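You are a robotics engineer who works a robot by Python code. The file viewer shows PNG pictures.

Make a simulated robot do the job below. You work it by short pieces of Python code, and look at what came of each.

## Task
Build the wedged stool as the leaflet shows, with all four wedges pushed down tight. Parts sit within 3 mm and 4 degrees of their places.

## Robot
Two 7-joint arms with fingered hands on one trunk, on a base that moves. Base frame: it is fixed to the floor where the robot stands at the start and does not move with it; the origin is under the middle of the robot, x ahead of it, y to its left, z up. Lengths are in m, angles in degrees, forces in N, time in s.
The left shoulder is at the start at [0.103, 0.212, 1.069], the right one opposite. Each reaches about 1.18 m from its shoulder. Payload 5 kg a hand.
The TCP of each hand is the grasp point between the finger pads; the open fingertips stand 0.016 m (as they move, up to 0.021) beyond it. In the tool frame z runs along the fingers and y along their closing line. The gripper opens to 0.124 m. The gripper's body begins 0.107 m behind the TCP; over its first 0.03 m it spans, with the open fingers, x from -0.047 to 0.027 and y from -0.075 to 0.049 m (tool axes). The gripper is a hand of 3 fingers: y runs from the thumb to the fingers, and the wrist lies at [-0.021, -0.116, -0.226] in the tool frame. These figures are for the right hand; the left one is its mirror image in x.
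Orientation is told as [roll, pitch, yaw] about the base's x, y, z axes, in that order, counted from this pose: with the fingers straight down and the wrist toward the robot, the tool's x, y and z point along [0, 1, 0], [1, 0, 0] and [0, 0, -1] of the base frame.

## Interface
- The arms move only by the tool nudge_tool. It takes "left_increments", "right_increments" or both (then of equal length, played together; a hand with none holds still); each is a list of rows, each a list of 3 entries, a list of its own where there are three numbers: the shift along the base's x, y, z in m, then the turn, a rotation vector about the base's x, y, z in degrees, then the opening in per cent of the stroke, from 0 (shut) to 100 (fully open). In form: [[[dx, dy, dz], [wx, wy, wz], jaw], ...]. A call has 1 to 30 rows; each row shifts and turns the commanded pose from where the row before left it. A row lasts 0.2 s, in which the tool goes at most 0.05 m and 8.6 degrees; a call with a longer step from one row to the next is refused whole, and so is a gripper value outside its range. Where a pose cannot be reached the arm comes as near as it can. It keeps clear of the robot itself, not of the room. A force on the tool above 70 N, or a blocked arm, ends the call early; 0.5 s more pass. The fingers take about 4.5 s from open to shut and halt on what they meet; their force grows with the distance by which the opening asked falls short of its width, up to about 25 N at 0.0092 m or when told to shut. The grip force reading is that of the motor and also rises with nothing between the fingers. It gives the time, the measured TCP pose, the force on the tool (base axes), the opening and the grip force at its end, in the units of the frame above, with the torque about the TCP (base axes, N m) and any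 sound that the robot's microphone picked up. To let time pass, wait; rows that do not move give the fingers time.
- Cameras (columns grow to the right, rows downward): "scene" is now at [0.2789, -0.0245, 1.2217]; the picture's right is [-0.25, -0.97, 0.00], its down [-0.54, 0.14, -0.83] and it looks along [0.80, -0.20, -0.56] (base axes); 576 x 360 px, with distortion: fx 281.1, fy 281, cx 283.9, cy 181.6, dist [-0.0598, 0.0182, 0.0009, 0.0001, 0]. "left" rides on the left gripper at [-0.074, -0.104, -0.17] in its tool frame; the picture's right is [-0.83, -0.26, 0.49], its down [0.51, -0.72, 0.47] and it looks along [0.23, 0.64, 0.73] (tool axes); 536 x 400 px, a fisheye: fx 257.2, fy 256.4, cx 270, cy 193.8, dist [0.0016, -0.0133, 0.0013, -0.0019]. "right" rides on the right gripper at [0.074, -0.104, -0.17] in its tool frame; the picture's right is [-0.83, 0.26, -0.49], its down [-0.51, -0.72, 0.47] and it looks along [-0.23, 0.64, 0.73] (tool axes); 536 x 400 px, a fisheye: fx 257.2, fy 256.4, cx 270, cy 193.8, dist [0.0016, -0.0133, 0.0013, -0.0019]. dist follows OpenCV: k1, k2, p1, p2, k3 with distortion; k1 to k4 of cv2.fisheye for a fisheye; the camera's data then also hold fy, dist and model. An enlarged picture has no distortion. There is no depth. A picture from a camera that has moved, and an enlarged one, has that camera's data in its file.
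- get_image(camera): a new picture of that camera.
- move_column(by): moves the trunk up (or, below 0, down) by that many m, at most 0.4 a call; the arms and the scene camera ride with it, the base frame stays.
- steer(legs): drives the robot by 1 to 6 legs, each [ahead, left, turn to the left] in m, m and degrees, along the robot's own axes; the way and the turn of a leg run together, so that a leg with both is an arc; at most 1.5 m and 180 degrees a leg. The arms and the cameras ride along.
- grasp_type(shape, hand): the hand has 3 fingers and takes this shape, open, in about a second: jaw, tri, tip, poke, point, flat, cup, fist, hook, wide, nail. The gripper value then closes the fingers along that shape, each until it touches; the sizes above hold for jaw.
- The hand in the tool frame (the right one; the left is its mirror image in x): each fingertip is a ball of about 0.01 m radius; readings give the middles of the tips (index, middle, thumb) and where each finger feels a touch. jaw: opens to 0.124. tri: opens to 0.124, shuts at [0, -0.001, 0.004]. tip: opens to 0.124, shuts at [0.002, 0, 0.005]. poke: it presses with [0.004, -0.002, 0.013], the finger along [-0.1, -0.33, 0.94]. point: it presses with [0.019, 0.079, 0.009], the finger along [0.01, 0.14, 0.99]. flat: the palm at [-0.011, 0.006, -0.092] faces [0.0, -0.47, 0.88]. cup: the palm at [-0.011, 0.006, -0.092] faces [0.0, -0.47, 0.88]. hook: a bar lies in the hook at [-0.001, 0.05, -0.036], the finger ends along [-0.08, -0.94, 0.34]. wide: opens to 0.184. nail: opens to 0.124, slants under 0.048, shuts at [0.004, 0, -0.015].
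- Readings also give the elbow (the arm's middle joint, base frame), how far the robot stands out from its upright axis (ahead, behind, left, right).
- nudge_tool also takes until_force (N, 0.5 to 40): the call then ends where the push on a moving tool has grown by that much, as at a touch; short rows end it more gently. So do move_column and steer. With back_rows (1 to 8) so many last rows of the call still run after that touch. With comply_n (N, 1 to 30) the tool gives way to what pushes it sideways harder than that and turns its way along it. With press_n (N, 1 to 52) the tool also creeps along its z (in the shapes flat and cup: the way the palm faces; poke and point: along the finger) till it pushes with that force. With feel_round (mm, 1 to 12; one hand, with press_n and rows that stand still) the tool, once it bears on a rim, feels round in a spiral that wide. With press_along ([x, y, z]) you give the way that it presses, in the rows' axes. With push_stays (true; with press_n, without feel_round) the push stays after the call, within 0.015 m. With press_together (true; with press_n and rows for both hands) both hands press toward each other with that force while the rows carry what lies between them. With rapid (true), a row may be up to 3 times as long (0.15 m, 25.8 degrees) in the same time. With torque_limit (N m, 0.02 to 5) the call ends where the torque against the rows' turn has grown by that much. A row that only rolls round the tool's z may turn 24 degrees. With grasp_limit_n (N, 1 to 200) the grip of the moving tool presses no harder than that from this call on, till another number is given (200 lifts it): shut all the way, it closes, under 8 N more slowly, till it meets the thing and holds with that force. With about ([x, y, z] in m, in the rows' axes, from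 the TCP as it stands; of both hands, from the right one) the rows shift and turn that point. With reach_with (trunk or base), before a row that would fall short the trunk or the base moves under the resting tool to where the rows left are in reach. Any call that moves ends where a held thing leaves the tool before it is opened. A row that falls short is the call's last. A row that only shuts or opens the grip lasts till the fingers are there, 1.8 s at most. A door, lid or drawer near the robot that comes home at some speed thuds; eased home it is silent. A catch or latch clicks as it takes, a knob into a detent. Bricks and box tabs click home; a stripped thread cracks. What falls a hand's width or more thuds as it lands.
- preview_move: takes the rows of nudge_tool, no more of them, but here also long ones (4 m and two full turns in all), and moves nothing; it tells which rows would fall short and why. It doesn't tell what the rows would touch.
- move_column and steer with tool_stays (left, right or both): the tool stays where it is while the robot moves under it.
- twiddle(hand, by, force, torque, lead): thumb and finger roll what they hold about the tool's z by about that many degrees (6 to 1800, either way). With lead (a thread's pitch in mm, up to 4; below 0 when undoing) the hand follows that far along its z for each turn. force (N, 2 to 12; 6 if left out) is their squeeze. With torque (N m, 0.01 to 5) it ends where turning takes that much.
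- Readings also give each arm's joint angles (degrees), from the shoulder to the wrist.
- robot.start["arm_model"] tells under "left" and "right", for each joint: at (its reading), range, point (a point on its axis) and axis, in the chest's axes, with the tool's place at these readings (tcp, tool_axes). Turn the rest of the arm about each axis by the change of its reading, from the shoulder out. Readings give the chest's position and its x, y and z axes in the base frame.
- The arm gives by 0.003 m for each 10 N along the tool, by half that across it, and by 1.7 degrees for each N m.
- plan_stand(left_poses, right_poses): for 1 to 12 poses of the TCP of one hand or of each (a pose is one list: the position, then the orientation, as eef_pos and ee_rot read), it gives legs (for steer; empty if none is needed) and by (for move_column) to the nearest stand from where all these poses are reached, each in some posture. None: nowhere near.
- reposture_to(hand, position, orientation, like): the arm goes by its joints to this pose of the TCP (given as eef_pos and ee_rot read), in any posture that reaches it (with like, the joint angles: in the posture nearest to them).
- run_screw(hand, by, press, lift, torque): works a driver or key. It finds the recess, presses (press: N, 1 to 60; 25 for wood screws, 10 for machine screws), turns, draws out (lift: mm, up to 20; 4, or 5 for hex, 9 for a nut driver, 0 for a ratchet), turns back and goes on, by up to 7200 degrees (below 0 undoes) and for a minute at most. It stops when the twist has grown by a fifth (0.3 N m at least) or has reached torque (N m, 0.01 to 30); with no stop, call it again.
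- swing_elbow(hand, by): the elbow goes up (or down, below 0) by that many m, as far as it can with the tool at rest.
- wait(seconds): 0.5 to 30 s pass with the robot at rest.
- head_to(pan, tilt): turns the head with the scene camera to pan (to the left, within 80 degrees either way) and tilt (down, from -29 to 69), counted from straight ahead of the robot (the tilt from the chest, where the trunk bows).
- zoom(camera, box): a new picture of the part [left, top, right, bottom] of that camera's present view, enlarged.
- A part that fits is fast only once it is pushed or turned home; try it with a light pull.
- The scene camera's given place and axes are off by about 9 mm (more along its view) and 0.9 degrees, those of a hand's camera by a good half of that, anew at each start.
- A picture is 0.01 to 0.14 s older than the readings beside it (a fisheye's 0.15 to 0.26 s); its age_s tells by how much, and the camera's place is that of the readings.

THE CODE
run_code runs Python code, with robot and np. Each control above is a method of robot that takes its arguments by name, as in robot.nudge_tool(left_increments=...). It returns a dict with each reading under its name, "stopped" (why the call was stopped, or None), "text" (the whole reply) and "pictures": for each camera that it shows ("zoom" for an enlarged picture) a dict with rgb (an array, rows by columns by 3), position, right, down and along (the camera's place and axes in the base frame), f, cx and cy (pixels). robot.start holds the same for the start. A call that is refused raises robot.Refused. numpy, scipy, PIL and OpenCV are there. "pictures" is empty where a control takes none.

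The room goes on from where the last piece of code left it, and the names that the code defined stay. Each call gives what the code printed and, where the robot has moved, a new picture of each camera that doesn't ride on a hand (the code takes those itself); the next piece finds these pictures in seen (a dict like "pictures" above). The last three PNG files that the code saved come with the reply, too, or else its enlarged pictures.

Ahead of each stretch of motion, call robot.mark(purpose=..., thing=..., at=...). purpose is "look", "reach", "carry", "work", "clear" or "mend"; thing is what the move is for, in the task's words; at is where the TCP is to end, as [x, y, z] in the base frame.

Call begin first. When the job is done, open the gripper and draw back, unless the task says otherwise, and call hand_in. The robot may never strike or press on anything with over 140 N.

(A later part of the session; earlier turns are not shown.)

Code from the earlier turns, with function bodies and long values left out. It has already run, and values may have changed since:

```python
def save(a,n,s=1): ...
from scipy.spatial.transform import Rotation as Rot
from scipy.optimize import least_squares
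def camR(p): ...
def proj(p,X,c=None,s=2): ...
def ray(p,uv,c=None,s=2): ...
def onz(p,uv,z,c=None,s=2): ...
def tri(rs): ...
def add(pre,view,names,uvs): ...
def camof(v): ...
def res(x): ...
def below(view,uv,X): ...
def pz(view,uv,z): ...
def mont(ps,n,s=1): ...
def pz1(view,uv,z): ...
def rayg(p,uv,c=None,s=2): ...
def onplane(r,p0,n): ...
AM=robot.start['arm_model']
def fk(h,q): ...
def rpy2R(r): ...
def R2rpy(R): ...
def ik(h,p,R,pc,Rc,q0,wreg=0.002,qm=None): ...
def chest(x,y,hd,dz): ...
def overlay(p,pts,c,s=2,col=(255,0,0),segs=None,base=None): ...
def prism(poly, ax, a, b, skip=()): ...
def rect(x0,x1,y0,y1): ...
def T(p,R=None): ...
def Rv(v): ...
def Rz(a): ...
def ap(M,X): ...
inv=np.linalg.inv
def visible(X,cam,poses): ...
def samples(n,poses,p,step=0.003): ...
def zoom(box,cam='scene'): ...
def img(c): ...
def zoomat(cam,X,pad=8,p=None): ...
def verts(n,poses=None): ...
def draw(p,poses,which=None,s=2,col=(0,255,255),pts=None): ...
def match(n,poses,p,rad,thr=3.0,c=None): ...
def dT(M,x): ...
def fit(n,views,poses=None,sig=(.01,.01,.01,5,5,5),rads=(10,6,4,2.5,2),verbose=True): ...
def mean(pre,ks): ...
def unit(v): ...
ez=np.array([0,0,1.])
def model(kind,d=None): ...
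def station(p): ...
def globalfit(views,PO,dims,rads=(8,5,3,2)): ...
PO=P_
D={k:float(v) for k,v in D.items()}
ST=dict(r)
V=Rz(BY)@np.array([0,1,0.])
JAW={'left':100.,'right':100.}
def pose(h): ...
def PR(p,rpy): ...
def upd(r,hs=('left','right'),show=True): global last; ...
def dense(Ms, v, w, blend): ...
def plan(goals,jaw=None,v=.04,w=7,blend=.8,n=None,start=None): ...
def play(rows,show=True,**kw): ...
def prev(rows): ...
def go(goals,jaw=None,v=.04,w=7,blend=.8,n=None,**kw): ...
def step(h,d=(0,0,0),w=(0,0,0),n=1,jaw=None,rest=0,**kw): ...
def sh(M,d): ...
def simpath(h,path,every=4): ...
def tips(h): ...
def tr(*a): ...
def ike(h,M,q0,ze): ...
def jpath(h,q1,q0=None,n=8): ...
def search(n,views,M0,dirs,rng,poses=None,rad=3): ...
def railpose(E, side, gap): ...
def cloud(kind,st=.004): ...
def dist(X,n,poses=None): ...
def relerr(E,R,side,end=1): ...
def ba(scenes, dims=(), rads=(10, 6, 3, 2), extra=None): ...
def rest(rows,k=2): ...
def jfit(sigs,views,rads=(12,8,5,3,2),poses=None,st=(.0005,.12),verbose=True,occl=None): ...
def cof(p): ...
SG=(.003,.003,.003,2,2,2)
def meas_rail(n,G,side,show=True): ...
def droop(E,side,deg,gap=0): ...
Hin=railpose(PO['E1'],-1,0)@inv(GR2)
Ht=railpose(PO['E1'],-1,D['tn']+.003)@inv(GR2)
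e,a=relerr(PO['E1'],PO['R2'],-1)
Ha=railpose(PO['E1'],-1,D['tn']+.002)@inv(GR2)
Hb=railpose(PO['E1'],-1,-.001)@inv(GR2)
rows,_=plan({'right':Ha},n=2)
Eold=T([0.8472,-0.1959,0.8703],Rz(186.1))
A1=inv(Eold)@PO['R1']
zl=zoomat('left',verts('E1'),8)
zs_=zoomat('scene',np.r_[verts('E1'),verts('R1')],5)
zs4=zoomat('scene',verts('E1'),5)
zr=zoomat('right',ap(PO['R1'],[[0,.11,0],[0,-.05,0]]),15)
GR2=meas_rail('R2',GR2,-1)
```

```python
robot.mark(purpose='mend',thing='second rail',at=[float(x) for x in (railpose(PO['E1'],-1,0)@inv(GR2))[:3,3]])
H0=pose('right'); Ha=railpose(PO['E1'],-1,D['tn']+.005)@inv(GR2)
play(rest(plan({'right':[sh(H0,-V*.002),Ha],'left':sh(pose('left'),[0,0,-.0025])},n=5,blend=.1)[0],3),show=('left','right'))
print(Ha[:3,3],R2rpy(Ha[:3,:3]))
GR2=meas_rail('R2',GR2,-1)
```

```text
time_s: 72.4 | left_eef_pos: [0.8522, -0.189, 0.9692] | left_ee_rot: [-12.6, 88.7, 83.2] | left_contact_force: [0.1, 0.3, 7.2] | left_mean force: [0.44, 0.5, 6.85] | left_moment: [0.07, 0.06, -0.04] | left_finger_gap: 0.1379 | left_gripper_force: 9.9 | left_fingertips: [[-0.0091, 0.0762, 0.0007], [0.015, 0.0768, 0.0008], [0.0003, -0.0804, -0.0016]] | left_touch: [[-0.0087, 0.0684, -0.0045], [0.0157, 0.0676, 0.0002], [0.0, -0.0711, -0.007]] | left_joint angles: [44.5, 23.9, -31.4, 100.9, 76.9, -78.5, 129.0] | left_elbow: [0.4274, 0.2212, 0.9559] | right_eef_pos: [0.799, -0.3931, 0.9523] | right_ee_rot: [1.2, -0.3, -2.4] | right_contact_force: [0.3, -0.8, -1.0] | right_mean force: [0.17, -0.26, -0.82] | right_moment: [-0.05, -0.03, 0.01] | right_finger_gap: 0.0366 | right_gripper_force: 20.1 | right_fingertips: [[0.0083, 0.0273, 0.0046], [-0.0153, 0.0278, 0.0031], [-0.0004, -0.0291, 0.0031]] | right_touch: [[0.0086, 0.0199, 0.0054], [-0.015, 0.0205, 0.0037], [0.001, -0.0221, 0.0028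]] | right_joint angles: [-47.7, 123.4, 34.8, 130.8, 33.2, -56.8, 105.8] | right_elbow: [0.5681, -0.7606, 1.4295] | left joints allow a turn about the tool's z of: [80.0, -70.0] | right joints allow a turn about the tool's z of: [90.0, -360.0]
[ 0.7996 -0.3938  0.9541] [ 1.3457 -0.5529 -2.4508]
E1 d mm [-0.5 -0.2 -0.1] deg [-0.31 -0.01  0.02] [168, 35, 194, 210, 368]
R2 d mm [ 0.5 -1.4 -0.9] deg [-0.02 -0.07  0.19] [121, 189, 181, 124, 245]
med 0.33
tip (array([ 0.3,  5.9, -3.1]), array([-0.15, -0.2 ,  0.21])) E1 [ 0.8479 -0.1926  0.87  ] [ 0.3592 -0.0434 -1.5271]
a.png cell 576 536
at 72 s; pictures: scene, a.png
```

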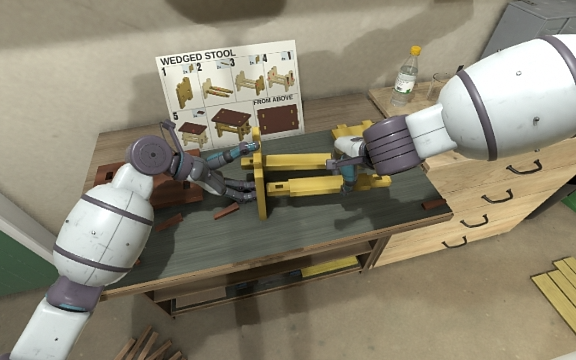

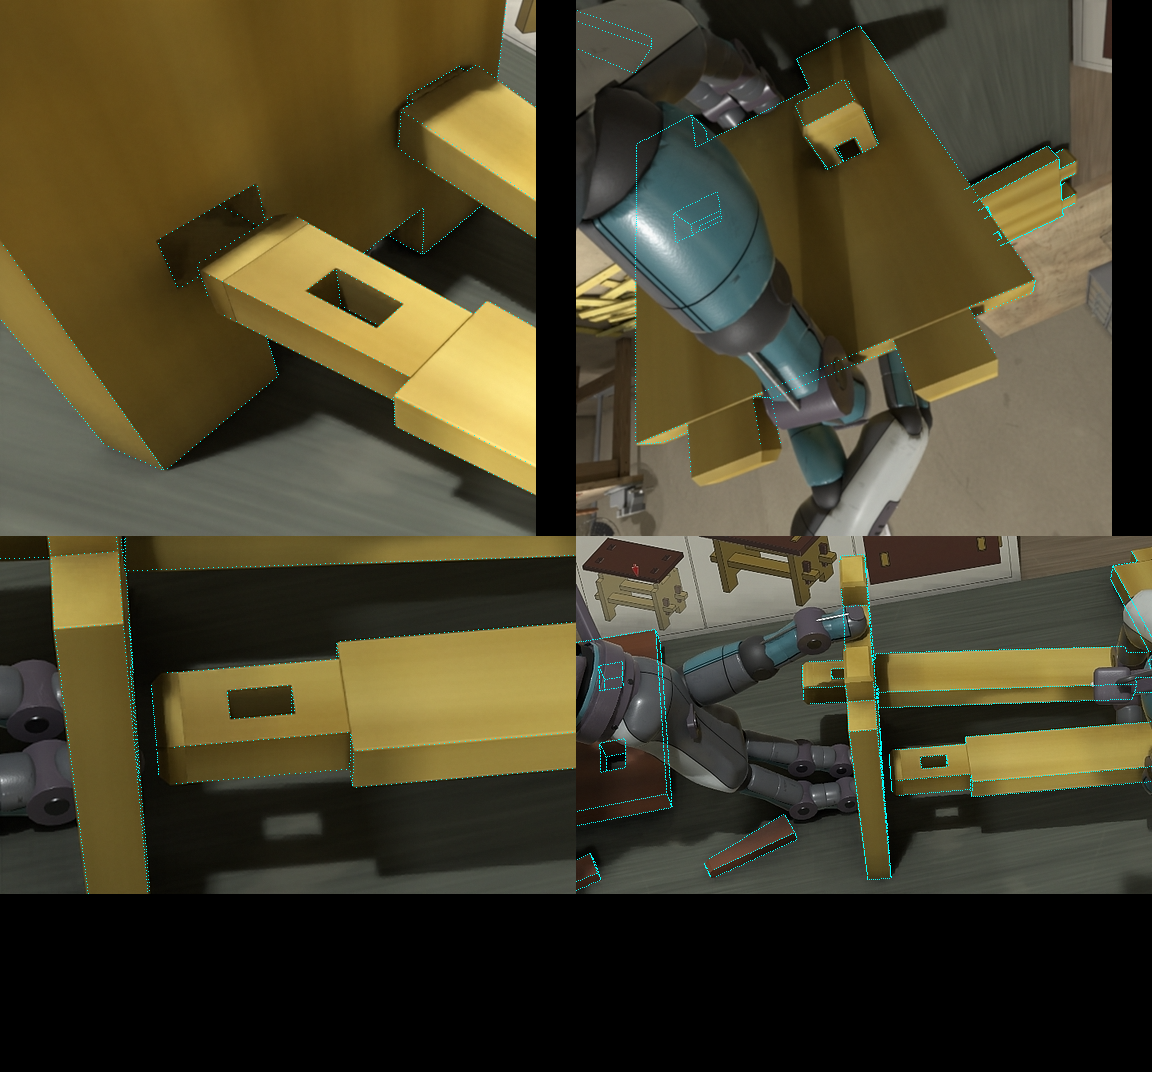

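```python
Re=PO['E1'][:3,:3]; e,a=relerr(PO['E1'],PO['R2'],-1)
step('right',Re@np.array([-e[0],-3.9,-e[2]])/1000,n=1,rest=3)
GR2=meas_rail('R2',GR2,-1); e,a=relerr(PO['E1'],PO['R2'],-1)
if abs(e[0])<1.1 and abs(e[2])<1.1:
    robot.mark(purpose='work',thing='second rail',at=[float(x) for x in (railpose(PO['E1'],-1,0)@inv(GR2))[:3,3]])
    step('right',Re@np.array([-e[0],-e[1]-6,-e[2]])/1000,n=3,until_force=2.5,show=('left','right'))
    GR2=meas_rail('R2',GR2,-1)
```

```text
time_s: 73.3 | right_eef_pos: [0.8001, -0.3899, 0.9558] | right_ee_rot: [1.2, -0.4, -2.3] | right_contact_force: [-0.2, -0.5, -1.7] | right_mean force: [0.15, 0.2, -1.2] | right_moment: [-0.04, 0.01, 0.02] | right_finger_gap: 0.0366 | right_gripper_force: 20.5 | right_fingertips: [[0.0083, 0.0273, 0.0046], [-0.0153, 0.0278, 0.0031], [-0.0004, -0.0291, 0.0031]] | right_touch: [[0.0092, 0.0197, 0.0047], [-0.0152, 0.0213, 0.0037], [0.001, -0.0223, 0.0031]] | right_joint angles: [-47.6, 123.9, 35.1, 131.0, 33.7, -57.1, 106.0] | right_elbow: [0.571, -0.7541, 1.4311] | right joints allow a turn about the tool's z of: [90.0, -360.0]
E1 d mm [ 0.1 -0.   0.1] deg [ 0.02  0.04 -0.04] [167, 35, 196, 210, 365]
R2 d mm [-0.8  0.7 -0.2] deg [ 0.03  0.13 -0.08] [125, 184, 179, 119, 235]
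med 0.34
tip (array([0.3, 1.9, 0.1]), array([-0.15, -0.19,  0.27])) E1 [ 0.848  -0.1926  0.87  ] [ 0.3781 -0.0014 -1.5648]
a.png cell 576 536
time_s: 74.2 | left_eef_pos: [0.8522, -0.1891, 0.9692] | left_ee_rot: [-12.7, 88.7, 83.1] | left_contact_force: [0.9, 1.5, 8.1] | left_moment: [0.08, 0.09, -0.03] | left_finger_gap: 0.1379 | left_gripper_force: 10.0 | left_fingertips: [[-0.0091, 0.0762, 0.0007], [0.015, 0.0768, 0.0008], [0.0003, -0.0804, -0.0016]] | left_touch: [[-0.0086, 0.069, -0.0036], [0.0156, 0.0683, 0.0013], [0.0004, -0.0711, -0.0068]] | left_joint angles: [44.5, 23.9, -31.4, 100.9, 76.9, -78.4, 129.0] | left_elbow: [0.4274, 0.2212, 0.9559] | right_eef_pos: [0.8, -0.3824, 0.9562] | right_ee_rot: [1.0, -0.4, -2.4] | right_contact_force: [-0.2, 0.1, -0.9] | right_moment: [-0.04, 0.01, 0.02] | right_finger_gap: 0.0366 | right_gripper_force: 20.0 | right_fingertips: [[0.0083, 0.0273, 0.0046], [-0.0153, 0.0278, 0.0031], [-0.0004, -0.0291, 0.0031]] | right_touch: [[0.0089, 0.0198, 0.0053], [-0.0153, 0.0213, 0.0042], [0.0003, -0.0226, 0.0034]] | right_joint angles: [-47.9, 124.8, 35.7, 130.9, 34.0, -57.5, 106.7] | right_elbow: [0.5757, -0.751, 1.4348] | right joints allow a turn about the tool's z of: [90.0, -360.0]
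E1 d mm [-0.3 -0.2  0.6] deg [ 0.01 -0.07 -0.07] [175, 34, 169, 209, 331]
R2 d mm [ 1.2 -1.2 -0.1] deg [-0.13 -0.09  0.16] [113, 187, 159, 124, 220]
med 0.36
tip (array([-0.9, -4.6, -1.2]), array([ 0.19, -0.16,  0.4 ])) E1 [ 0.8477 -0.1928  0.8706] [ 0.3887 -0.0704 -1.6373]
a.png cell 576 536
at 74 s; pictures: scene, a.png
```

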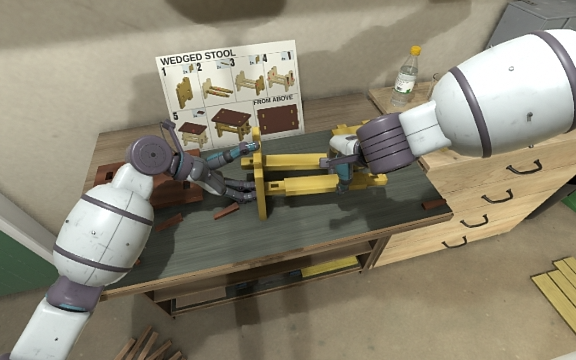

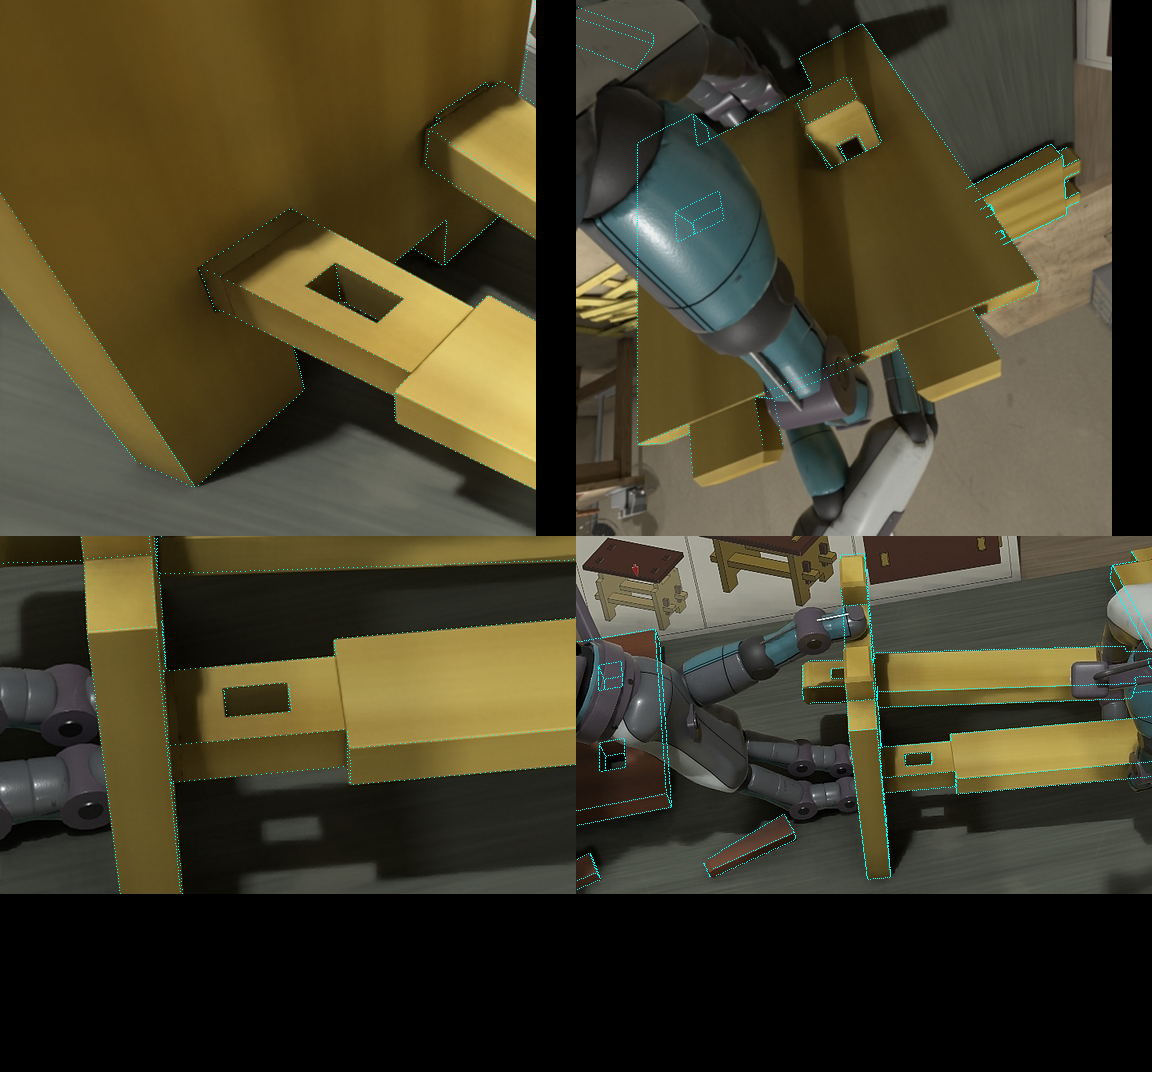

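```python
ax=PO['R2'][:3,1]; print(ax)
step('right',ax*.0505,n=10,until_force=3,show=('left','right'))
GR2=meas_rail('R2',GR2,-1)
```

```text
[0.0216 0.9998 0.0035]
time_s: 76.6 | left_eef_pos: [0.8522, -0.1889, 0.9692] | left_ee_rot: [-12.5, 88.6, 83.4] | left_contact_force: [0.3, 1.1, 6.9] | left_moment: [0.07, 0.06, -0.01] | left_finger_gap: 0.1379 | left_gripper_force: 9.7 | left_fingertips: [[-0.0091, 0.0762, 0.0007], [0.015, 0.0768, 0.0008], [0.0003, -0.0804, -0.0016]] | left_touch: [[-0.0086, 0.0685, -0.0038], [0.0145, 0.0684, 0.0013], [-0.0001, -0.0703, -0.0074]] | left_joint angles: [44.5, 23.9, -31.4, 100.9, 76.9, -78.5, 129.0] | left_elbow: [0.4309, 0.2174, 0.9561] | right_eef_pos: [0.7994, -0.333, 0.9575] | right_ee_rot: [1.1, -0.3, -2.4] | right_contact_force: [-0.3, -0.5, -0.5] | right_moment: [-0.07, 0.01, 0.01] | right_finger_gap: 0.0366 | right_gripper_force: 19.6 | right_fingertips: [[0.0083, 0.0273, 0.0046], [-0.0153, 0.0278, 0.0031], [-0.0004, -0.0291, 0.0031]] | right_touch: [[0.0092, 0.0195, 0.0049], [-0.0146, 0.0217, 0.004], [0.0017, -0.0225, 0.0036]] | right_joint angles: [-51.0, 131.7, 39.6, 130.6, 35.6, -61.1, 111.9] | right_elbow: [0.6154, -0.7091, 1.4354] | right joints allow a turn about the tool's z of: [80.0, -360.0]
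E1 d mm [-0.4  1.2  0.3] deg [ 0.02  0.03 -0.02] [180, 85, 163, 211, 325]
R2 d mm [-0.1  3.3 -0.6] deg [ 0.04 -0.   -0.37] [43, 137, 144, 113, 237]
med 0.32
tip (array([ -0. , -56.1,  -0.7]), array([ 0.06, -0.22,  0.05])) E1 [ 0.8473 -0.1917  0.8709] [ 0.4043 -0.0375 -1.6535]
a.png cell 576 536
at 77 s; pictures: scene, a.png
```

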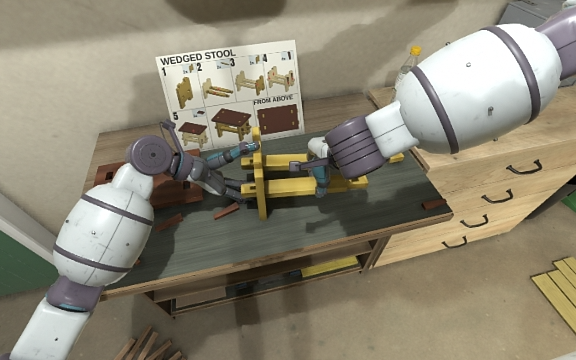

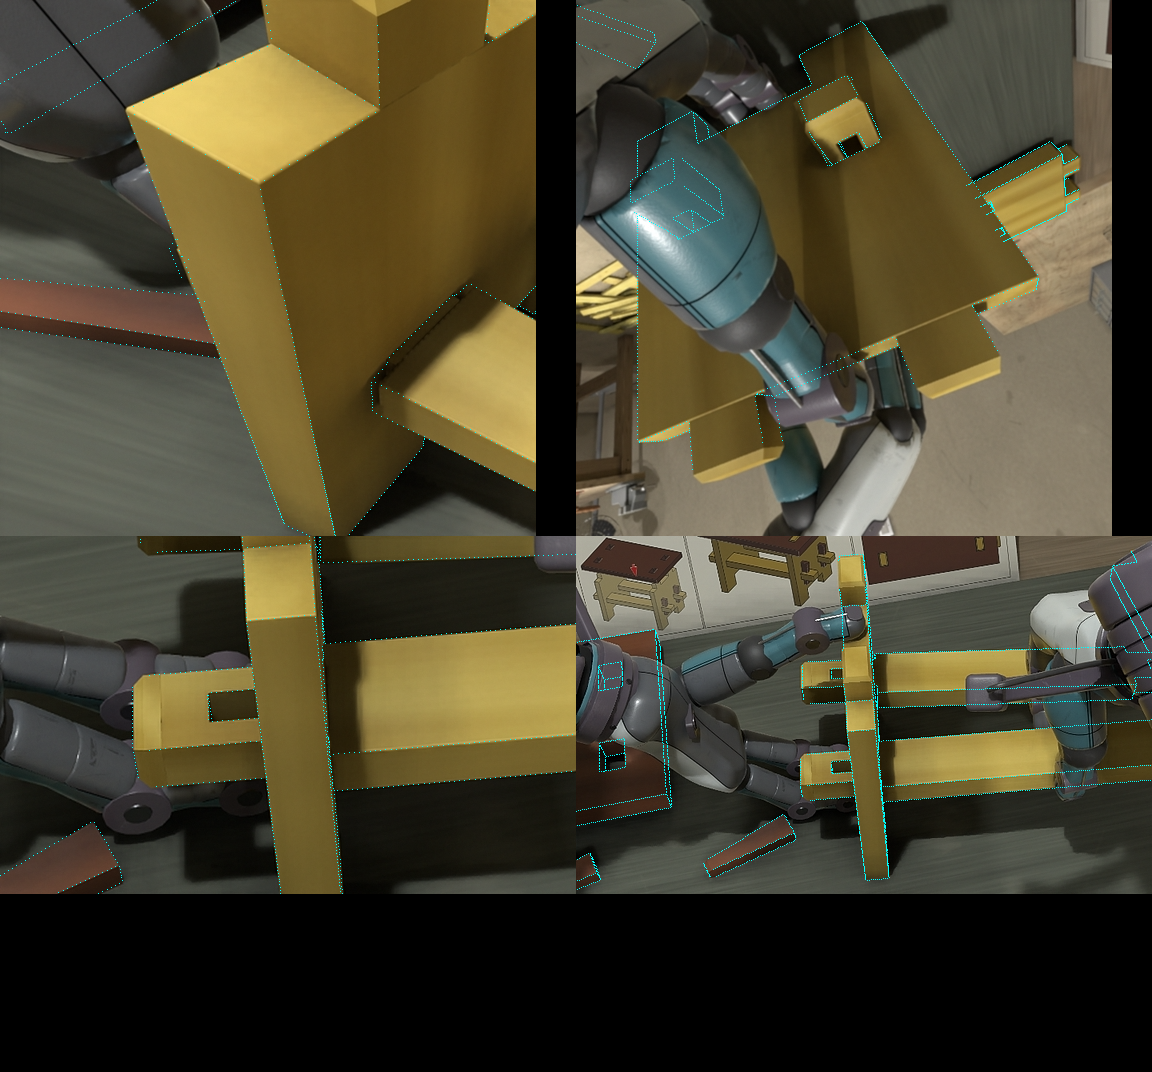

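```python
def meas_frame(extra=(),show=True,rads=(12,8,5,3,2)):
    ps=img('scene')
    vs=[zoomat('scene',np.r_[ap(PO['R1'],[[0,.16,0],[0,0,0]]),ap(PO['R2'],[[0,.16,0],[0,0,0]])],10,ps),zoomat('scene',np.r_[ap(PO['R1'],[[0,-.16,0],[0,-.07,0]]),ap(PO['R2'],[[0,-.16,0],[0,-.07,0]])],10,ps),zoomat('left',verts('E1'),5),zoomat('scene',verts('E1'),5,ps)]+list(extra)
    PO.update(jfit({'E1':SG,'R1':SG,'R2':SG},vs,rads=rads))
    a,b=ap(PO['R1'],[0,-.157,0]),ap(PO['R2'],[0,-.157,0])
    print(relerr(PO['E1'],PO['R1'],1),relerr(PO['E1'],PO['R2'],-1),'tips',a,b,np.linalg.norm(a-b),'E1',PO['E1'][:3,3],Rot.from_matrix(PO['E1'][:3,:3]@Rz(180)).as_rotvec(degrees=True))
    if show: mont([draw(z,PO,s=1) for z in [vs[0],vs[1]]+list(extra)],'a.png')
c=ap(PO['E1'],[D['hx'],0,D['hz']]); H0=pose('right')
Ht=T(c,Rv(-PO['E1'][:3,0]*3.2))@inv(T(c))@H0
play(rest(plan({'right':sh(Ht,ax*.0005)},n=3)[0],3))
PO['R2']=pose('right')@GR2
meas_frame([zoomat('right',np.r_[ap(PO['R1'],[[0,.1,0],[0,0,0]]),ap(PO['R2'],[[0,.1,0],[0,0,0]])],15)])
```

```text
time_s: 77.8 | right_eef_pos: [0.8006, -0.3327, 0.9484] | right_ee_rot: [4.6, -0.3, -2.5] | right_contact_force: [-0.2, -1.5, -0.8] | right_mean force: [-0.96, -2.08, -0.79] | right_moment: [-0.06, -0.04, 0.04] | right_finger_gap: 0.0368 | right_gripper_force: 20.3 | right_fingertips: [[0.0081, 0.0271, 0.0051], [-0.0153, 0.0278, 0.0031], [-0.0004, -0.0291, 0.0031]] | right_touch: [[0.008, 0.0204, 0.0051], [-0.0152, 0.021, 0.004], [0.0, -0.0221, 0.0029]] | right_joint angles: [-52.3, 129.4, 39.8, 130.3, 33.0, -58.0, 113.0] | right_elbow: [0.6055, -0.723, 1.4238] | right joints allow a turn about the tool's z of: [80.0, -360.0]
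E1 d mm [ 0.7 -1.1 -0.9] deg [-0.11  0.01 -0.02] [176, 211, 327, 88]
R1 d mm [-0.2  0.1  0.2] deg [-0.12  0.09  0.15] [173, 7, 61, 180, 124]
R2 d mm [-0.6 -1.9  1.1] deg [-1.1  -0.06 -0.16] [199, 129, 238, 127]
med 0.29
(array([  0. , -55.6,   2.8]), array([-3.85, -0.06,  0.44])) (array([ -0.6, -55.8,   0.8]), array([-2.44, -0.08, -0.16])) tips [ 0.8875 -0.4609  0.9295] [ 0.7949 -0.4584  0.9351] 0.09279540012817422 E1 [ 0.848  -0.1928  0.8701] [ 0.2941 -0.0333 -1.6736]
a.png cell 576 536
at 78 s; pictures: scene, a.png
```

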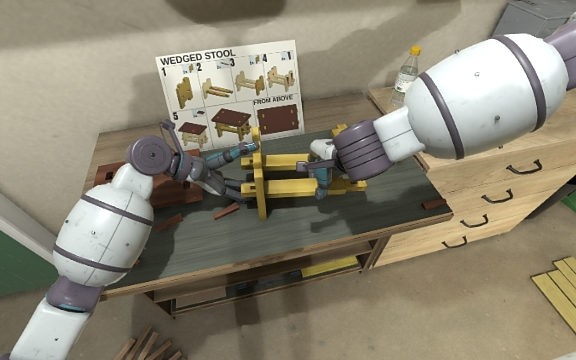

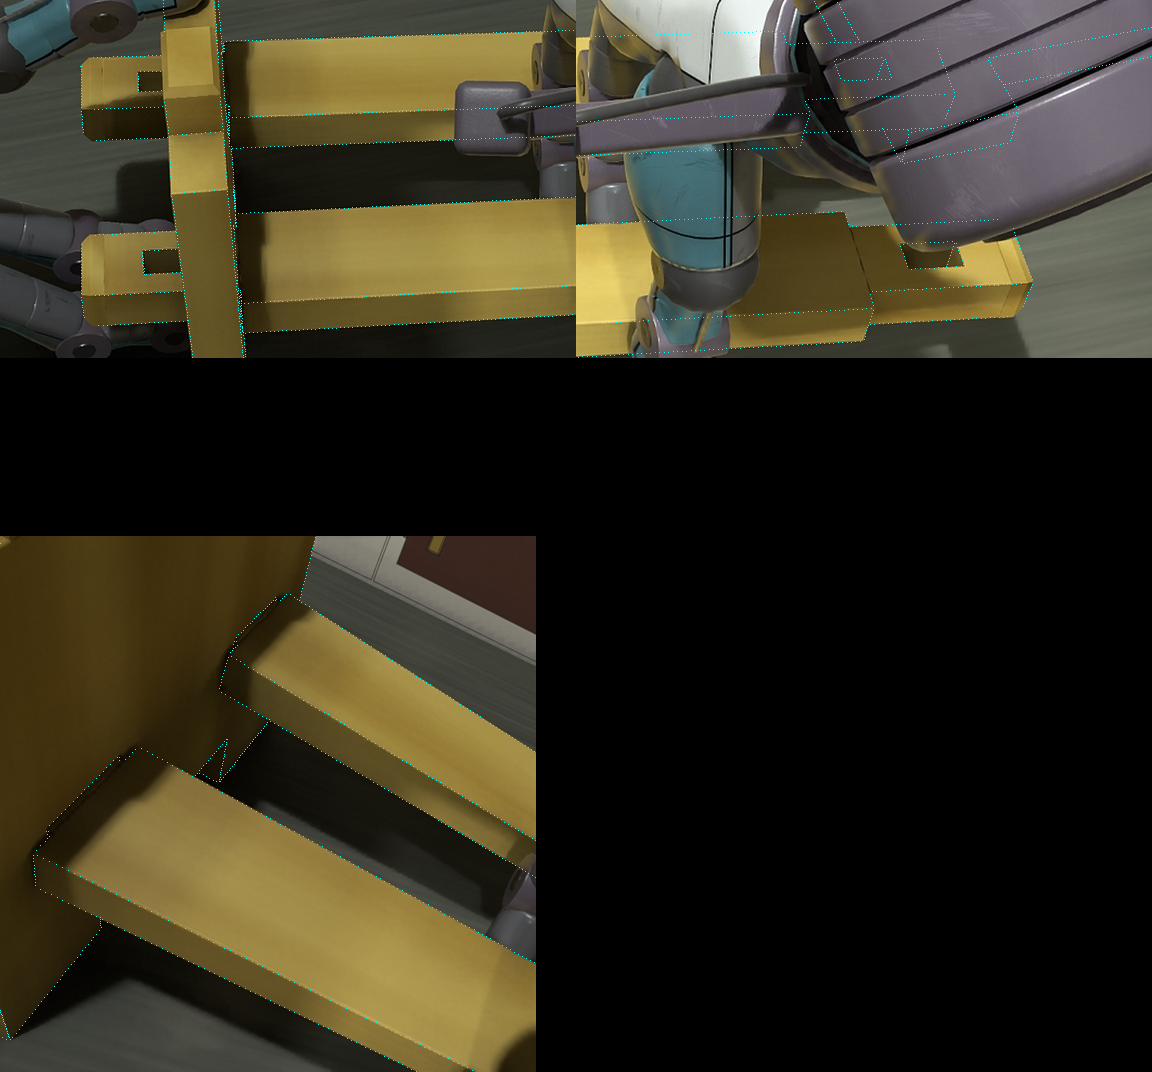

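```python
step('right',[.0012,0,-.0015],[0,0,.4],n=1,rest=1,show=False)
H0=pose('right'); Hup=T(H0[:3,3]+[.01,-.17,.085],rpy2R([0,0,10]))
robot.mark(purpose='clear',thing='second rail',at=[float(x) for x in Hup[:3,3]])
step('right',jaw=47,show=False)
play(rest(plan({'right':[sh(H0,[0,-.005,.045]),Hup]},jaw={'right':lambda s:47 if s<.3 else 75})[0],2),show=('left','right'))
PO['R2']=droop(PO['E1'],-1,3.6,.001)
meas_frame([zoomat('right',np.r_[ap(PO['R1'],[[0,-.16,0],[0,-.07,0]]),ap(PO['R2'],[[0,-.16,0],[0,-.07,0]])],25),zoomat('right',np.r_[ap(PO['R1'],[[0,.1,0],[0,0,0]]),ap(PO['R2'],[[0,.1,0],[0,0,0]])],15)])
```

```text
time_s: 81.9 | left_eef_pos: [0.8523, -0.1895, 0.9693] | left_ee_rot: [-15.9, 88.7, 80.0] | left_contact_force: [0.3, -0.5, 7.4] | left_mean force: [0.9, -0.04, 6.9] | left_moment: [0.07, -0.02, -0.05] | left_finger_gap: 0.1397 | left_gripper_force: 10.0 | left_fingertips: [[-0.0094, 0.0759, 0.0004], [0.0143, 0.0771, 0.0009], [0.0003, -0.0804, -0.0016]] | left_touch: [[-0.0091, 0.0686, -0.0035], [0.0152, 0.067, 0.0011], [-0.0003, -0.0709, -0.0074]] | left_joint angles: [44.6, 23.9, -31.5, 100.9, 76.8, -78.4, 128.9] | left_elbow: [0.4305, 0.2196, 0.9554] | right_eef_pos: [0.8119, -0.5007, 1.0313] | right_ee_rot: [-0.3, -0.4, 10.2] | right_contact_force: [1.0, 0.4, 0.5] | right_mean force: [0.37, -0.47, -0.33] | right_moment: [-0.02, 0.02, -0.01] | right_finger_gap: 0.0935 | right_gripper_force: 0.1 | right_fingertips: [[0.0072, 0.0562, 0.0055], [-0.0149, 0.0564, 0.0049], [-0.0005, -0.0586, 0.004]] | right_joint angles: [-21.1, 106.5, 19.5, 128.1, 52.1, -43.7, 64.1] | right_elbow: [0.4268, -0.8454, 1.4312] | right joints allow a turn about the tool's z of: [120.0, -20.0]
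E1 d mm [ 0.3  0.5 -0.4] deg [0.47 0.03 0.28] [189, 212, 344, 211]
R1 d mm [-0.6 -0.3  0.3] deg [-0.22  0.17 -0.37] [209, 170, 61, 296, 203, 145]
R2 d mm [ 1.1 -0.3 -0.5] deg [-0.07  0.13  0.48] [196, 178, 271, 196, 182]
med 0.24
(array([ -0.3, -55.3,   2.5]), array([-3.15, -0.16, -0.22])) (array([  0.3, -55.5,   2.2]), array([-3.06, -0.09,  0.19])) tips [ 0.8859 -0.4612  0.9303] [ 0.7975 -0.4589  0.9306] 0.08836395974490771 E1 [ 0.8483 -0.1923  0.8697] [ 0.7603  0.0014 -1.3926]
a.png cell 576 536
at 82 s; pictures: scene, a.png
```

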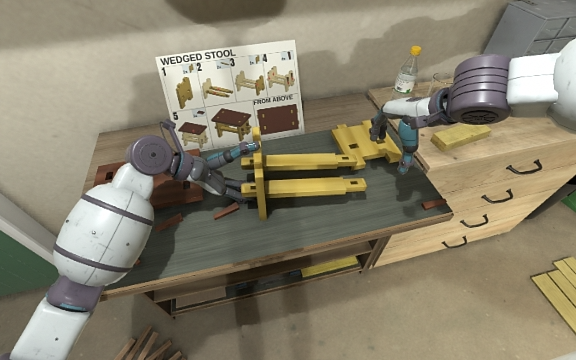

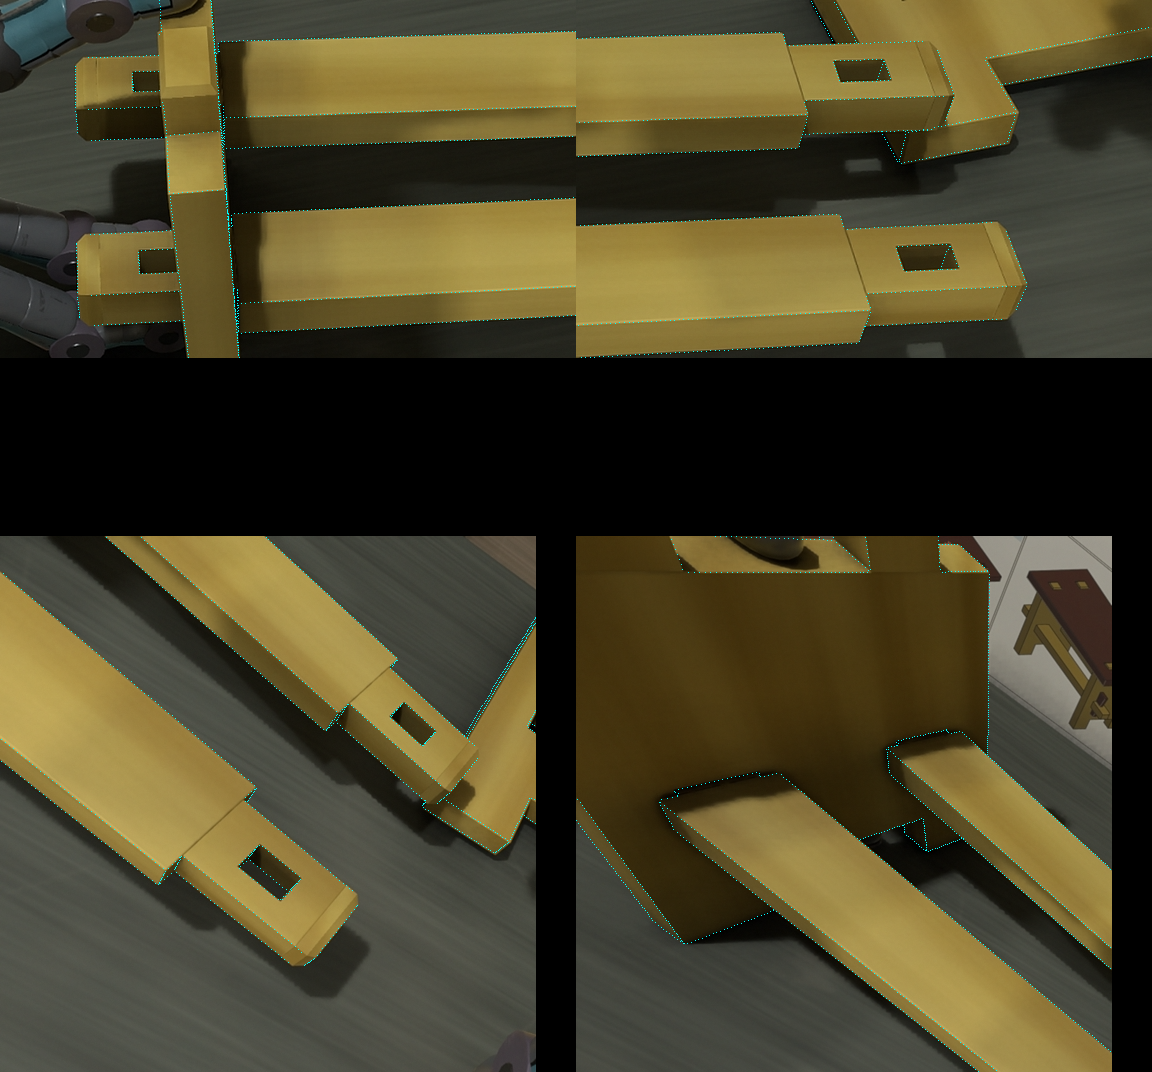

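```python
g2=ap(PO['E2'],[0,0,0.100]); yw=np.degrees(np.arctan2(PO['E2'][1,2],PO['E2'][0,2])); print(g2,yw)
for P_,ze in (([.985,-.545,1.0],1.27),([.95,-.58,1.02],1.27),([.90,-.62,1.03],1.27)):
    q1=ike('right',PR(P_,[0,0,180+yw]),[95,32,-100,50,-75,105,10],ze); print(q1); jpath('right',q1[0],n=6)
```

```text
[ 1.004  -0.5312  0.8868] 6.2908479346338755
(array([103.,  39., -99.,  54., -76., 115.,  16.]), np.float64(0.0), array([ 0.68, -0.63,  1.31]))
[ 0.81 -0.5   1.03] [-0. -0. 10.] elbow [ 0.43 -0.84  1.43] wrist [ 0.7  -0.54  1.26]
[ 0.92 -0.59  1.08] [ -6. -26.  23.] elbow [ 0.36 -0.87  1.36] wrist [ 0.73 -0.67  1.23]
[ 0.96 -0.62  1.06] [-26. -38.  52.] elbow [ 0.35 -0.87  1.27] wrist [ 0.76 -0.74  1.16]
[ 0.96 -0.55  1.  ] [-47. -32.  90.] elbow [ 0.4  -0.84  1.2 ] wrist [ 0.82 -0.74  1.08]
[ 0.95 -0.45  0.93] [-50. -14. 126.] elbow [ 0.5  -0.78  1.17] wrist [ 0.91 -0.67  1.05]
[ 0.94 -0.44  0.89] [-34.   1. 160.] elbow [ 0.6  -0.71  1.2 ] wrist [ 1.01 -0.58  1.09]
[ 0.99 -0.54  1.  ] [   0.    0. -174.] elbow [ 0.68 -0.63  1.3 ] wrist [ 1.1  -0.51  1.23]
(array([ 106.,   46., -101.,   64.,  -74.,  115.,   18.]), np.float64(0.0), array([ 0.65, -0.68,  1.32]))
[ 0.81 -0.5   1.03] [-0. -0. 10.] elbow [ 0.43 -0.84  1.43] wrist [ 0.7  -0.54  1.26]
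[ 0.91 -0.58  1.08] [ -6. -26.  24.] elbow [ 0.36 -0.87  1.37] wrist [ 0.73 -0.66  1.24]
[ 0.94 -0.59  1.09] [-27. -38.  55.] elbow [ 0.35 -0.87  1.29] wrist [ 0.75 -0.73  1.18]
[ 0.94 -0.53  1.04] [-47. -32.  94.] elbow [ 0.39 -0.85  1.22] wrist [ 0.81 -0.72  1.12]
[ 0.92 -0.45  0.97] [-51. -14. 129.] elbow [ 0.48 -0.81  1.2 ] wrist [ 0.89 -0.67  1.09]
[ 0.91 -0.46  0.93] [-34.   2. 161.] elbow [ 0.58 -0.75  1.23] wrist [ 0.98 -0.6   1.13]
[ 0.95 -0.57  1.02] [  -0.   -0. -173.] elbow [ 0.65 -0.68  1.32] wrist [ 1.06 -0.54  1.25]
(array([ 107.,   55., -101.,   74.,  -74.,  115.,   20.]), np.float64(0.0), array([ 0.6 , -0.74,  1.33]))
[ 0.81 -0.5   1.03] [-0. -0. 10.] elbow [ 0.43 -0.84  1.43] wrist [ 0.7  -0.54  1.26]
[ 0.9  -0.56  1.09] [ -7. -26.  27.] elbow [ 0.36 -0.87  1.39] wrist [ 0.72 -0.65  1.25]
[ 0.93 -0.57  1.11] [-28. -37.  59.] elbow [ 0.35 -0.87  1.32] wrist [ 0.74 -0.71  1.21]
[ 0.92 -0.52  1.07] [-48. -30.  97.] elbow [ 0.38 -0.86  1.26] wrist [ 0.79 -0.72  1.16]
[ 0.89 -0.47  1.  ] [-50. -12. 130.] elbow [ 0.45 -0.83  1.23] wrist [ 0.86 -0.69  1.14]
[ 0.87 -0.5   0.96] [-33.   3. 161.] elbow [ 0.53 -0.79  1.25] wrist [ 0.94 -0.63  1.17]
[ 0.9  -0.62  1.03] [  -1.   -0. -174.] elbow [ 0.6  -0.74  1.33] wrist [ 1.01 -0.59  1.25]
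at 82 s; pictures: none, as the robot has not moved
```

```python
def ikw(h,M,q0,wo=(30,30,30),marg=0):
    rg=np.array(AM[h]['range'],float)+[marg,-marg]; Rc=np.array(ST['chest axes']).T; pc=np.array(ST['chest position'])
    def f(q):
        pp,RR_,pts=fk(h,q)
        return np.r_[(Rc@pp+pc-M[:3,3])*1000,Rot.from_matrix(M[:3,:3].T@(Rc@RR_)).as_rotvec()*wo,(q-q0)*.0005]
    s=least_squares(f,np.clip(q0,rg[:,0]+1e-3,rg[:,1]-1e-3),bounds=(rg[:,0],rg[:,1]),max_nfev=200)
    return s.x.round(0),np.degrees(s.fun[3:6]/wo).round(1),(fk(h,s.x)[2]@Rc.T+pc)[3].round(2)
for z in (.885,.93,1.0):
    M=PR([g2[0],g2[1],z],[0,0,180+yw])
    for q0 in ([-66,147,43,58,122,-94,172],[-66,147,40,53,-37,91,24],[95,32,-100,50,-75,105,10]):
        print(z,ikw('right',M,np.array(q0,float),(60,12,20),1))
```

```text
0.885 (array([-65., 146.,  37.,  58., 136., -79., 171.]), array([ 12.8, -12.1, -10.6]), array([ 0.69, -0.61,  1.37]))
0.885 (array([-65., 146.,  37.,  58., -43.,  79.,   0.]), array([13. , -8.5, -1.7]), array([ 0.69, -0.61,  1.37]))
0.885 (array([  96.,   31., -102.,   39.,  -77.,  108.,    8.]), array([ 0.,  0., -0.]), array([ 0.7 , -0.57,  1.25]))
0.93 (array([-65., 146.,  41.,  54., 136., -90., 171.]), array([  8.2, -13.9,  -8.8]), array([ 0.69, -0.6 ,  1.37]))
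0.93 (array([-65., 146.,  42.,  55., -46.,  89.,   2.]), array([ 8.3, -7.9, -0.9]), array([ 0.69, -0.6 ,  1.37]))
0.93 (array([  99.,   33., -102.,   44.,  -76.,  111.,   11.]), array([ 0.,  0., -0.]), array([ 0.7 , -0.59,  1.27]))
1.0 (array([ -65.,  146.,   48.,   47.,  135., -103.,  171.]), array([  2.8, -17. ,  -7. ]), array([ 0.69, -0.6 ,  1.37]))
1.0 (array([-65., 146.,  51.,  51., -52., 103.,   7.]), array([ 2.8, -5.2, -0.4]), array([ 0.69, -0.6 ,  1.37]))
1.0 (array([ 105.,   35., -104.,   48.,  -73.,  114.,   13.]), array([ 0., -0., -0.]), array([ 0.7 , -0.6 ,  1.31]))
at 82 s; pictures: none, as the robot has not moved
```

```python
import itertools
Rc=np.array(ST['chest axes']).T; pc=np.array(ST['chest position']); q0=np.array(ST['right_joint angles'])
HP=np.array([[0,.11,-.01],[0,-.11,-.01],[0,0,.02],[.09,-.11,-.17]])
out=[]
for x,y,z,ya,pi,ro in itertools.product((.88,.94),(-.58,-.64),(1.08,1.13),(120,150,186),(0,-20),(0,-20)):
    q,e,el=ike('right',PR([x,y,z],[ro,pi,ya]),[95,60,-95,80,-60,80,30],1.36)
    if e>.05 or abs(q[5])>110: continue
    X=[];Pp=[]
    for s in np.linspace(0,1,13):
        p,R,_=fk('right',q0+(q-q0)*s); M=T(Rc@p+pc,Rc@R); X.append(ap(M,HP)); Pp.append(M[:3,3])
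    X=np.concatenate(X); Pp=np.array(Pp+[[g2[0],g2[1],.93]])
    out.append((np.linalg.norm(np.diff(Pp,axis=0),axis=1).sum().round(3),round(min(dist(X,n) for n in ('R1','R2','E1','E2')),3),(x,y,z,ro,pi,ya),q))
out.sort(key=lambda o:o[0])
for o in out[:14]: print(o)
```

```text
(np.float64(0.539), np.float64(0.084), (0.88, -0.58, 1.08, -20, -20, 120), array([ 120.,   70., -119.,   78.,  -21.,   82.,   55.]))
(np.float64(0.542), np.float64(0.084), (0.94, -0.58, 1.08, -20, 0, 120), array([ 117.,   67., -109.,   79.,  -43.,   76.,   62.]))
(np.float64(0.55), np.float64(0.084), (0.88, -0.58, 1.08, -20, 0, 120), array([ 121.,   74., -112.,   90.,  -45.,   73.,   65.]))
(np.float64(0.55), np.float64(0.075), (0.94, -0.58, 1.08, -20, -20, 120), array([ 116.,   62., -119.,   65.,  -17.,   87.,   52.]))
(np.float64(0.572), np.float64(0.084), (0.88, -0.64, 1.08, -20, -20, 120), array([ 120.,   70., -121.,   71.,  -20.,   89.,   51.]))
(np.float64(0.572), np.float64(0.084), (0.94, -0.64, 1.08, -20, 0, 120), array([ 117.,   68., -110.,   73.,  -41.,   81.,   57.]))
(np.float64(0.579), np.float64(0.084), (0.88, -0.58, 1.13, -20, -20, 120), array([ 119.,   72., -112.,   79.,  -24.,   85.,   61.]))
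(np.float64(0.579), np.float64(0.084), (0.88, -0.64, 1.08, -20, 0, 120), array([ 122.,   76., -114.,   85.,  -43.,   78.,   60.]))
(np.float64(0.581), np.float64(0.084), (0.94, -0.58, 1.13, -20, 0, 120), array([ 115.,   68., -101.,   79.,  -45.,   81.,   67.]))
(np.float64(0.591), np.float64(0.084), (0.94, -0.58, 1.13, -20, -20, 120), array([ 116.,   64., -110.,   66.,  -22.,   89.,   58.]))
(np.float64(0.594), np.float64(0.084), (0.88, -0.58, 1.08, -20, 0, 150), array([ 116.,   66., -108.,   80.,  -45.,   94.,   41.]))
(np.float64(0.597), np.float64(0.084), (0.94, -0.58, 1.08, -20, 0, 150), array([ 114.,   58., -107.,   68.,  -44.,   97.,   37.]))
(np.float64(0.599), np.float64(0.084), (0.88, -0.58, 1.13, -20, 0, 120), array([ 119.,   75., -104.,   90.,  -46.,   78.,   70.]))
(np.float64(0.605), np.float64(0.074), (0.94, -0.64, 1.08, -20, -20, 120), array([ 117.,   61., -122.,   57.,  -15.,   93.,   47.]))
at 82 s; pictures: none, as the robot has not moved
```

```python
robot.mark(purpose='reach',thing='second end of the stool',at=[float(g2[0]),float(g2[1]),0.885])
upd(robot.reposture_to(hand='right',position=[.90,-.59,1.08],orientation=[-20,0,150],like=[116,64,-108,77,-45,95,40]),('right',))
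upd(robot.grasp_type(shape='wide',hand='right'),show=False); JAW['right']=100.
u2=PO['E2'][:3,2]; v2=np.cross(ez,u2)
G2=T(g2*[1,1,0]+v2*.003+[0,0,.925],Rv(v2*1.0)@rpy2R([0,0,180+yw])); print(G2,ap(G2,[[0,.08,0],[0,-.08,0]]))
G2=T(g2*[1,1,0]+G2[:3,0]*.003+[0,0,.925],G2[:3,:3])
rows,path=plan({'right':[T(G2[:3,3]+[-.012,-.008,.05],Rv(v2*-3)@G2[:3,:3]),G2]},jaw={'right':84}); prev(rows); simpath('right',path['right'],3)
```

```text
time_s: 90.6 | right_eef_pos: [0.9007, -0.5882, 1.0797] | right_ee_rot: [-20.3, 0.1, 150.1] | right_contact_force: [-1.0, -0.3, 0.1] | right_moment: [0.0, 0.01, 0.02] | right_finger_gap: 0.0939 | right_gripper_force: 0.0 | right_fingertips: [[0.0072, 0.0562, 0.0055], [-0.0149, 0.0564, 0.0049], [-0.0005, -0.0586, 0.004]] | right_joint angles: [118.1, 63.8, -112.0, 75.9, -43.2, 94.6, 37.8] | right_elbow: [0.5436, -0.7896, 1.3679]
[[ 0.1096 -0.9938 -0.0173  1.0037]
 [-0.994  -0.1096 -0.0019 -0.5282]
 [-0.      0.0175 -0.9998  0.925 ]
 [ 0.      0.      0.      1.    ]] [[ 0.9242 -0.537   0.9264]
 [ 1.0832 -0.5194  0.9236]]
preview: every row is in reach
right fingertips at the last pose, as now bent (base frame): [[0.906, -0.554, 0.946], [0.902, -0.53, 0.945], [1.106, -0.525, 0.942]]
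0 [ 118.   64. -112.   76.  -43.   95.   38.] 0.0 elbow [ 0.54 -0.79  1.37] wrist [ 0.97 -0.7   1.3 ]
3 [ 116.   55. -114.   69.  -49.   99.   31.] 0.0 elbow [ 0.6  -0.74  1.37] wrist [ 1.02 -0.64  1.28]
6 [ 112.   43. -117.   59.  -58.  103.   19.] 0.0 elbow [ 0.66 -0.66  1.36] wrist [ 1.08 -0.55  1.23]
9 [ 106.   32. -120.   44.  -62.  106.    9.] 0.0 elbow [ 0.7  -0.58  1.31] wrist [ 1.12 -0.5   1.16]
10 [ 104.   30. -120.   41.  -62.  106.    7.] 0.0 elbow [ 0.71 -0.57  1.3 ] wrist [ 1.12 -0.5   1.15]
at 92 s; pictures: scene
```

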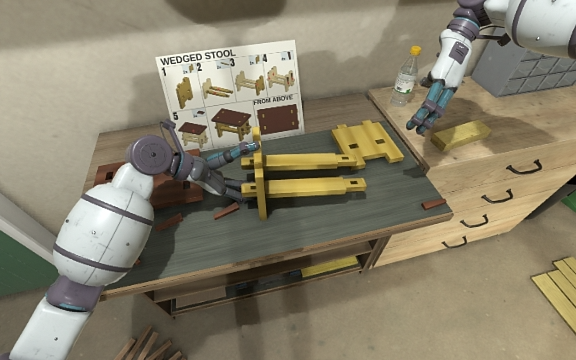

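```python
play(rest(rows,2),show=('left','right'))
zs_=zoomat('scene',verts('E2'),14); zr=zoomat('right',verts('E2'),10)
PO.update(jfit({'E2':SG},[zs_,zr]))
meas_frame([zoomat('right',np.r_[ap(PO['R1'],[[0,-.16,0],[0,-.07,0]]),ap(PO['R2'],[[0,-.16,0],[0,-.07,0]])],25)],show=False)
save(draw(zs_,PO,pts=tips('right')),'b.png');save(draw(img('right'),PO,pts=tips('right')),'c.png')
```

```text
time_s: 95.0 | left_eef_pos: [0.8521, -0.1892, 0.969] | left_ee_rot: [-9.5, 88.5, 86.4] | left_contact_force: [0.1, 1.1, 9.0] | left_mean force: [0.53, 1.08, 8.53] | left_moment: [0.2, 0.09, 0.01] | left_finger_gap: 0.1371 | left_gripper_force: 9.4 | left_fingertips: [[-0.0099, 0.076, 0.0011], [0.0149, 0.0767, 0.0019], [0.0003, -0.0804, -0.0016]] | left_touch: [[-0.0088, 0.0681, -0.0036], [0.0149, 0.0674, 0.0019], [0.0002, -0.0721, -0.0069]] | left_joint angles: [44.6, 24.0, -31.6, 100.9, 76.8, -78.4, 129.2] | left_elbow: [0.4319, 0.2177, 0.958] | right_eef_pos: [1.0055, -0.5352, 0.9237] | right_ee_rot: [0.3, -1.2, -173.7] | right_contact_force: [-0.1, 1.1, -0.1] | right_mean force: [0.0, -0.13, 0.12] | right_moment: [-0.03, -0.02, -0.01] | right_finger_gap: 0.155 | right_gripper_force: 0.0 | right_fingertips: [[0.0079, 0.0862, -0.0054], [-0.016, 0.0868, -0.0051], [-0.0003, -0.0884, -0.0075]] | right_joint angles: [103.1, 29.7, -117.8, 40.1, -64.1, 107.1, 7.2] | right_elbow: [0.7092, -0.5637, 1.2915] | right joints allow a turn about the tool's z of: [150.0, -190.0]
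E2 d mm [ 1.4 -0.4 -0.1] deg [-0.07 -0.09  0.03] [361, 283]
med 0.09
E1 d mm [-0.5 -0.8  0.9] deg [-0.02  0.04  0.  ] [193, 209, 349]
R1 d mm [ 0.2 -0.4  0.5] deg [0.25 0.09 0.3 ] [211, 167, 61, 299, 12]
R2 d mm [ 1.5 -0.5 -1.1] deg [-0.44 -0.   -0.31] [202, 164, 272, 7]
med 0.29
(array([ -0.2, -55.6,   2.9]), array([-3.42, -0.22,  0.08])) (array([ -2.6, -55.8,  -1. ]), array([-2.63, -0.03, -0.12])) tips [ 0.8868 -0.4616  0.9302] [ 0.7982 -0.4595  0.9307] 0.0886898568638018 E1 [ 0.8477 -0.1931  0.8706] [ 0.7447  0.046  -1.3898]
at 95 s; pictures: scene, b.png, c.png
```

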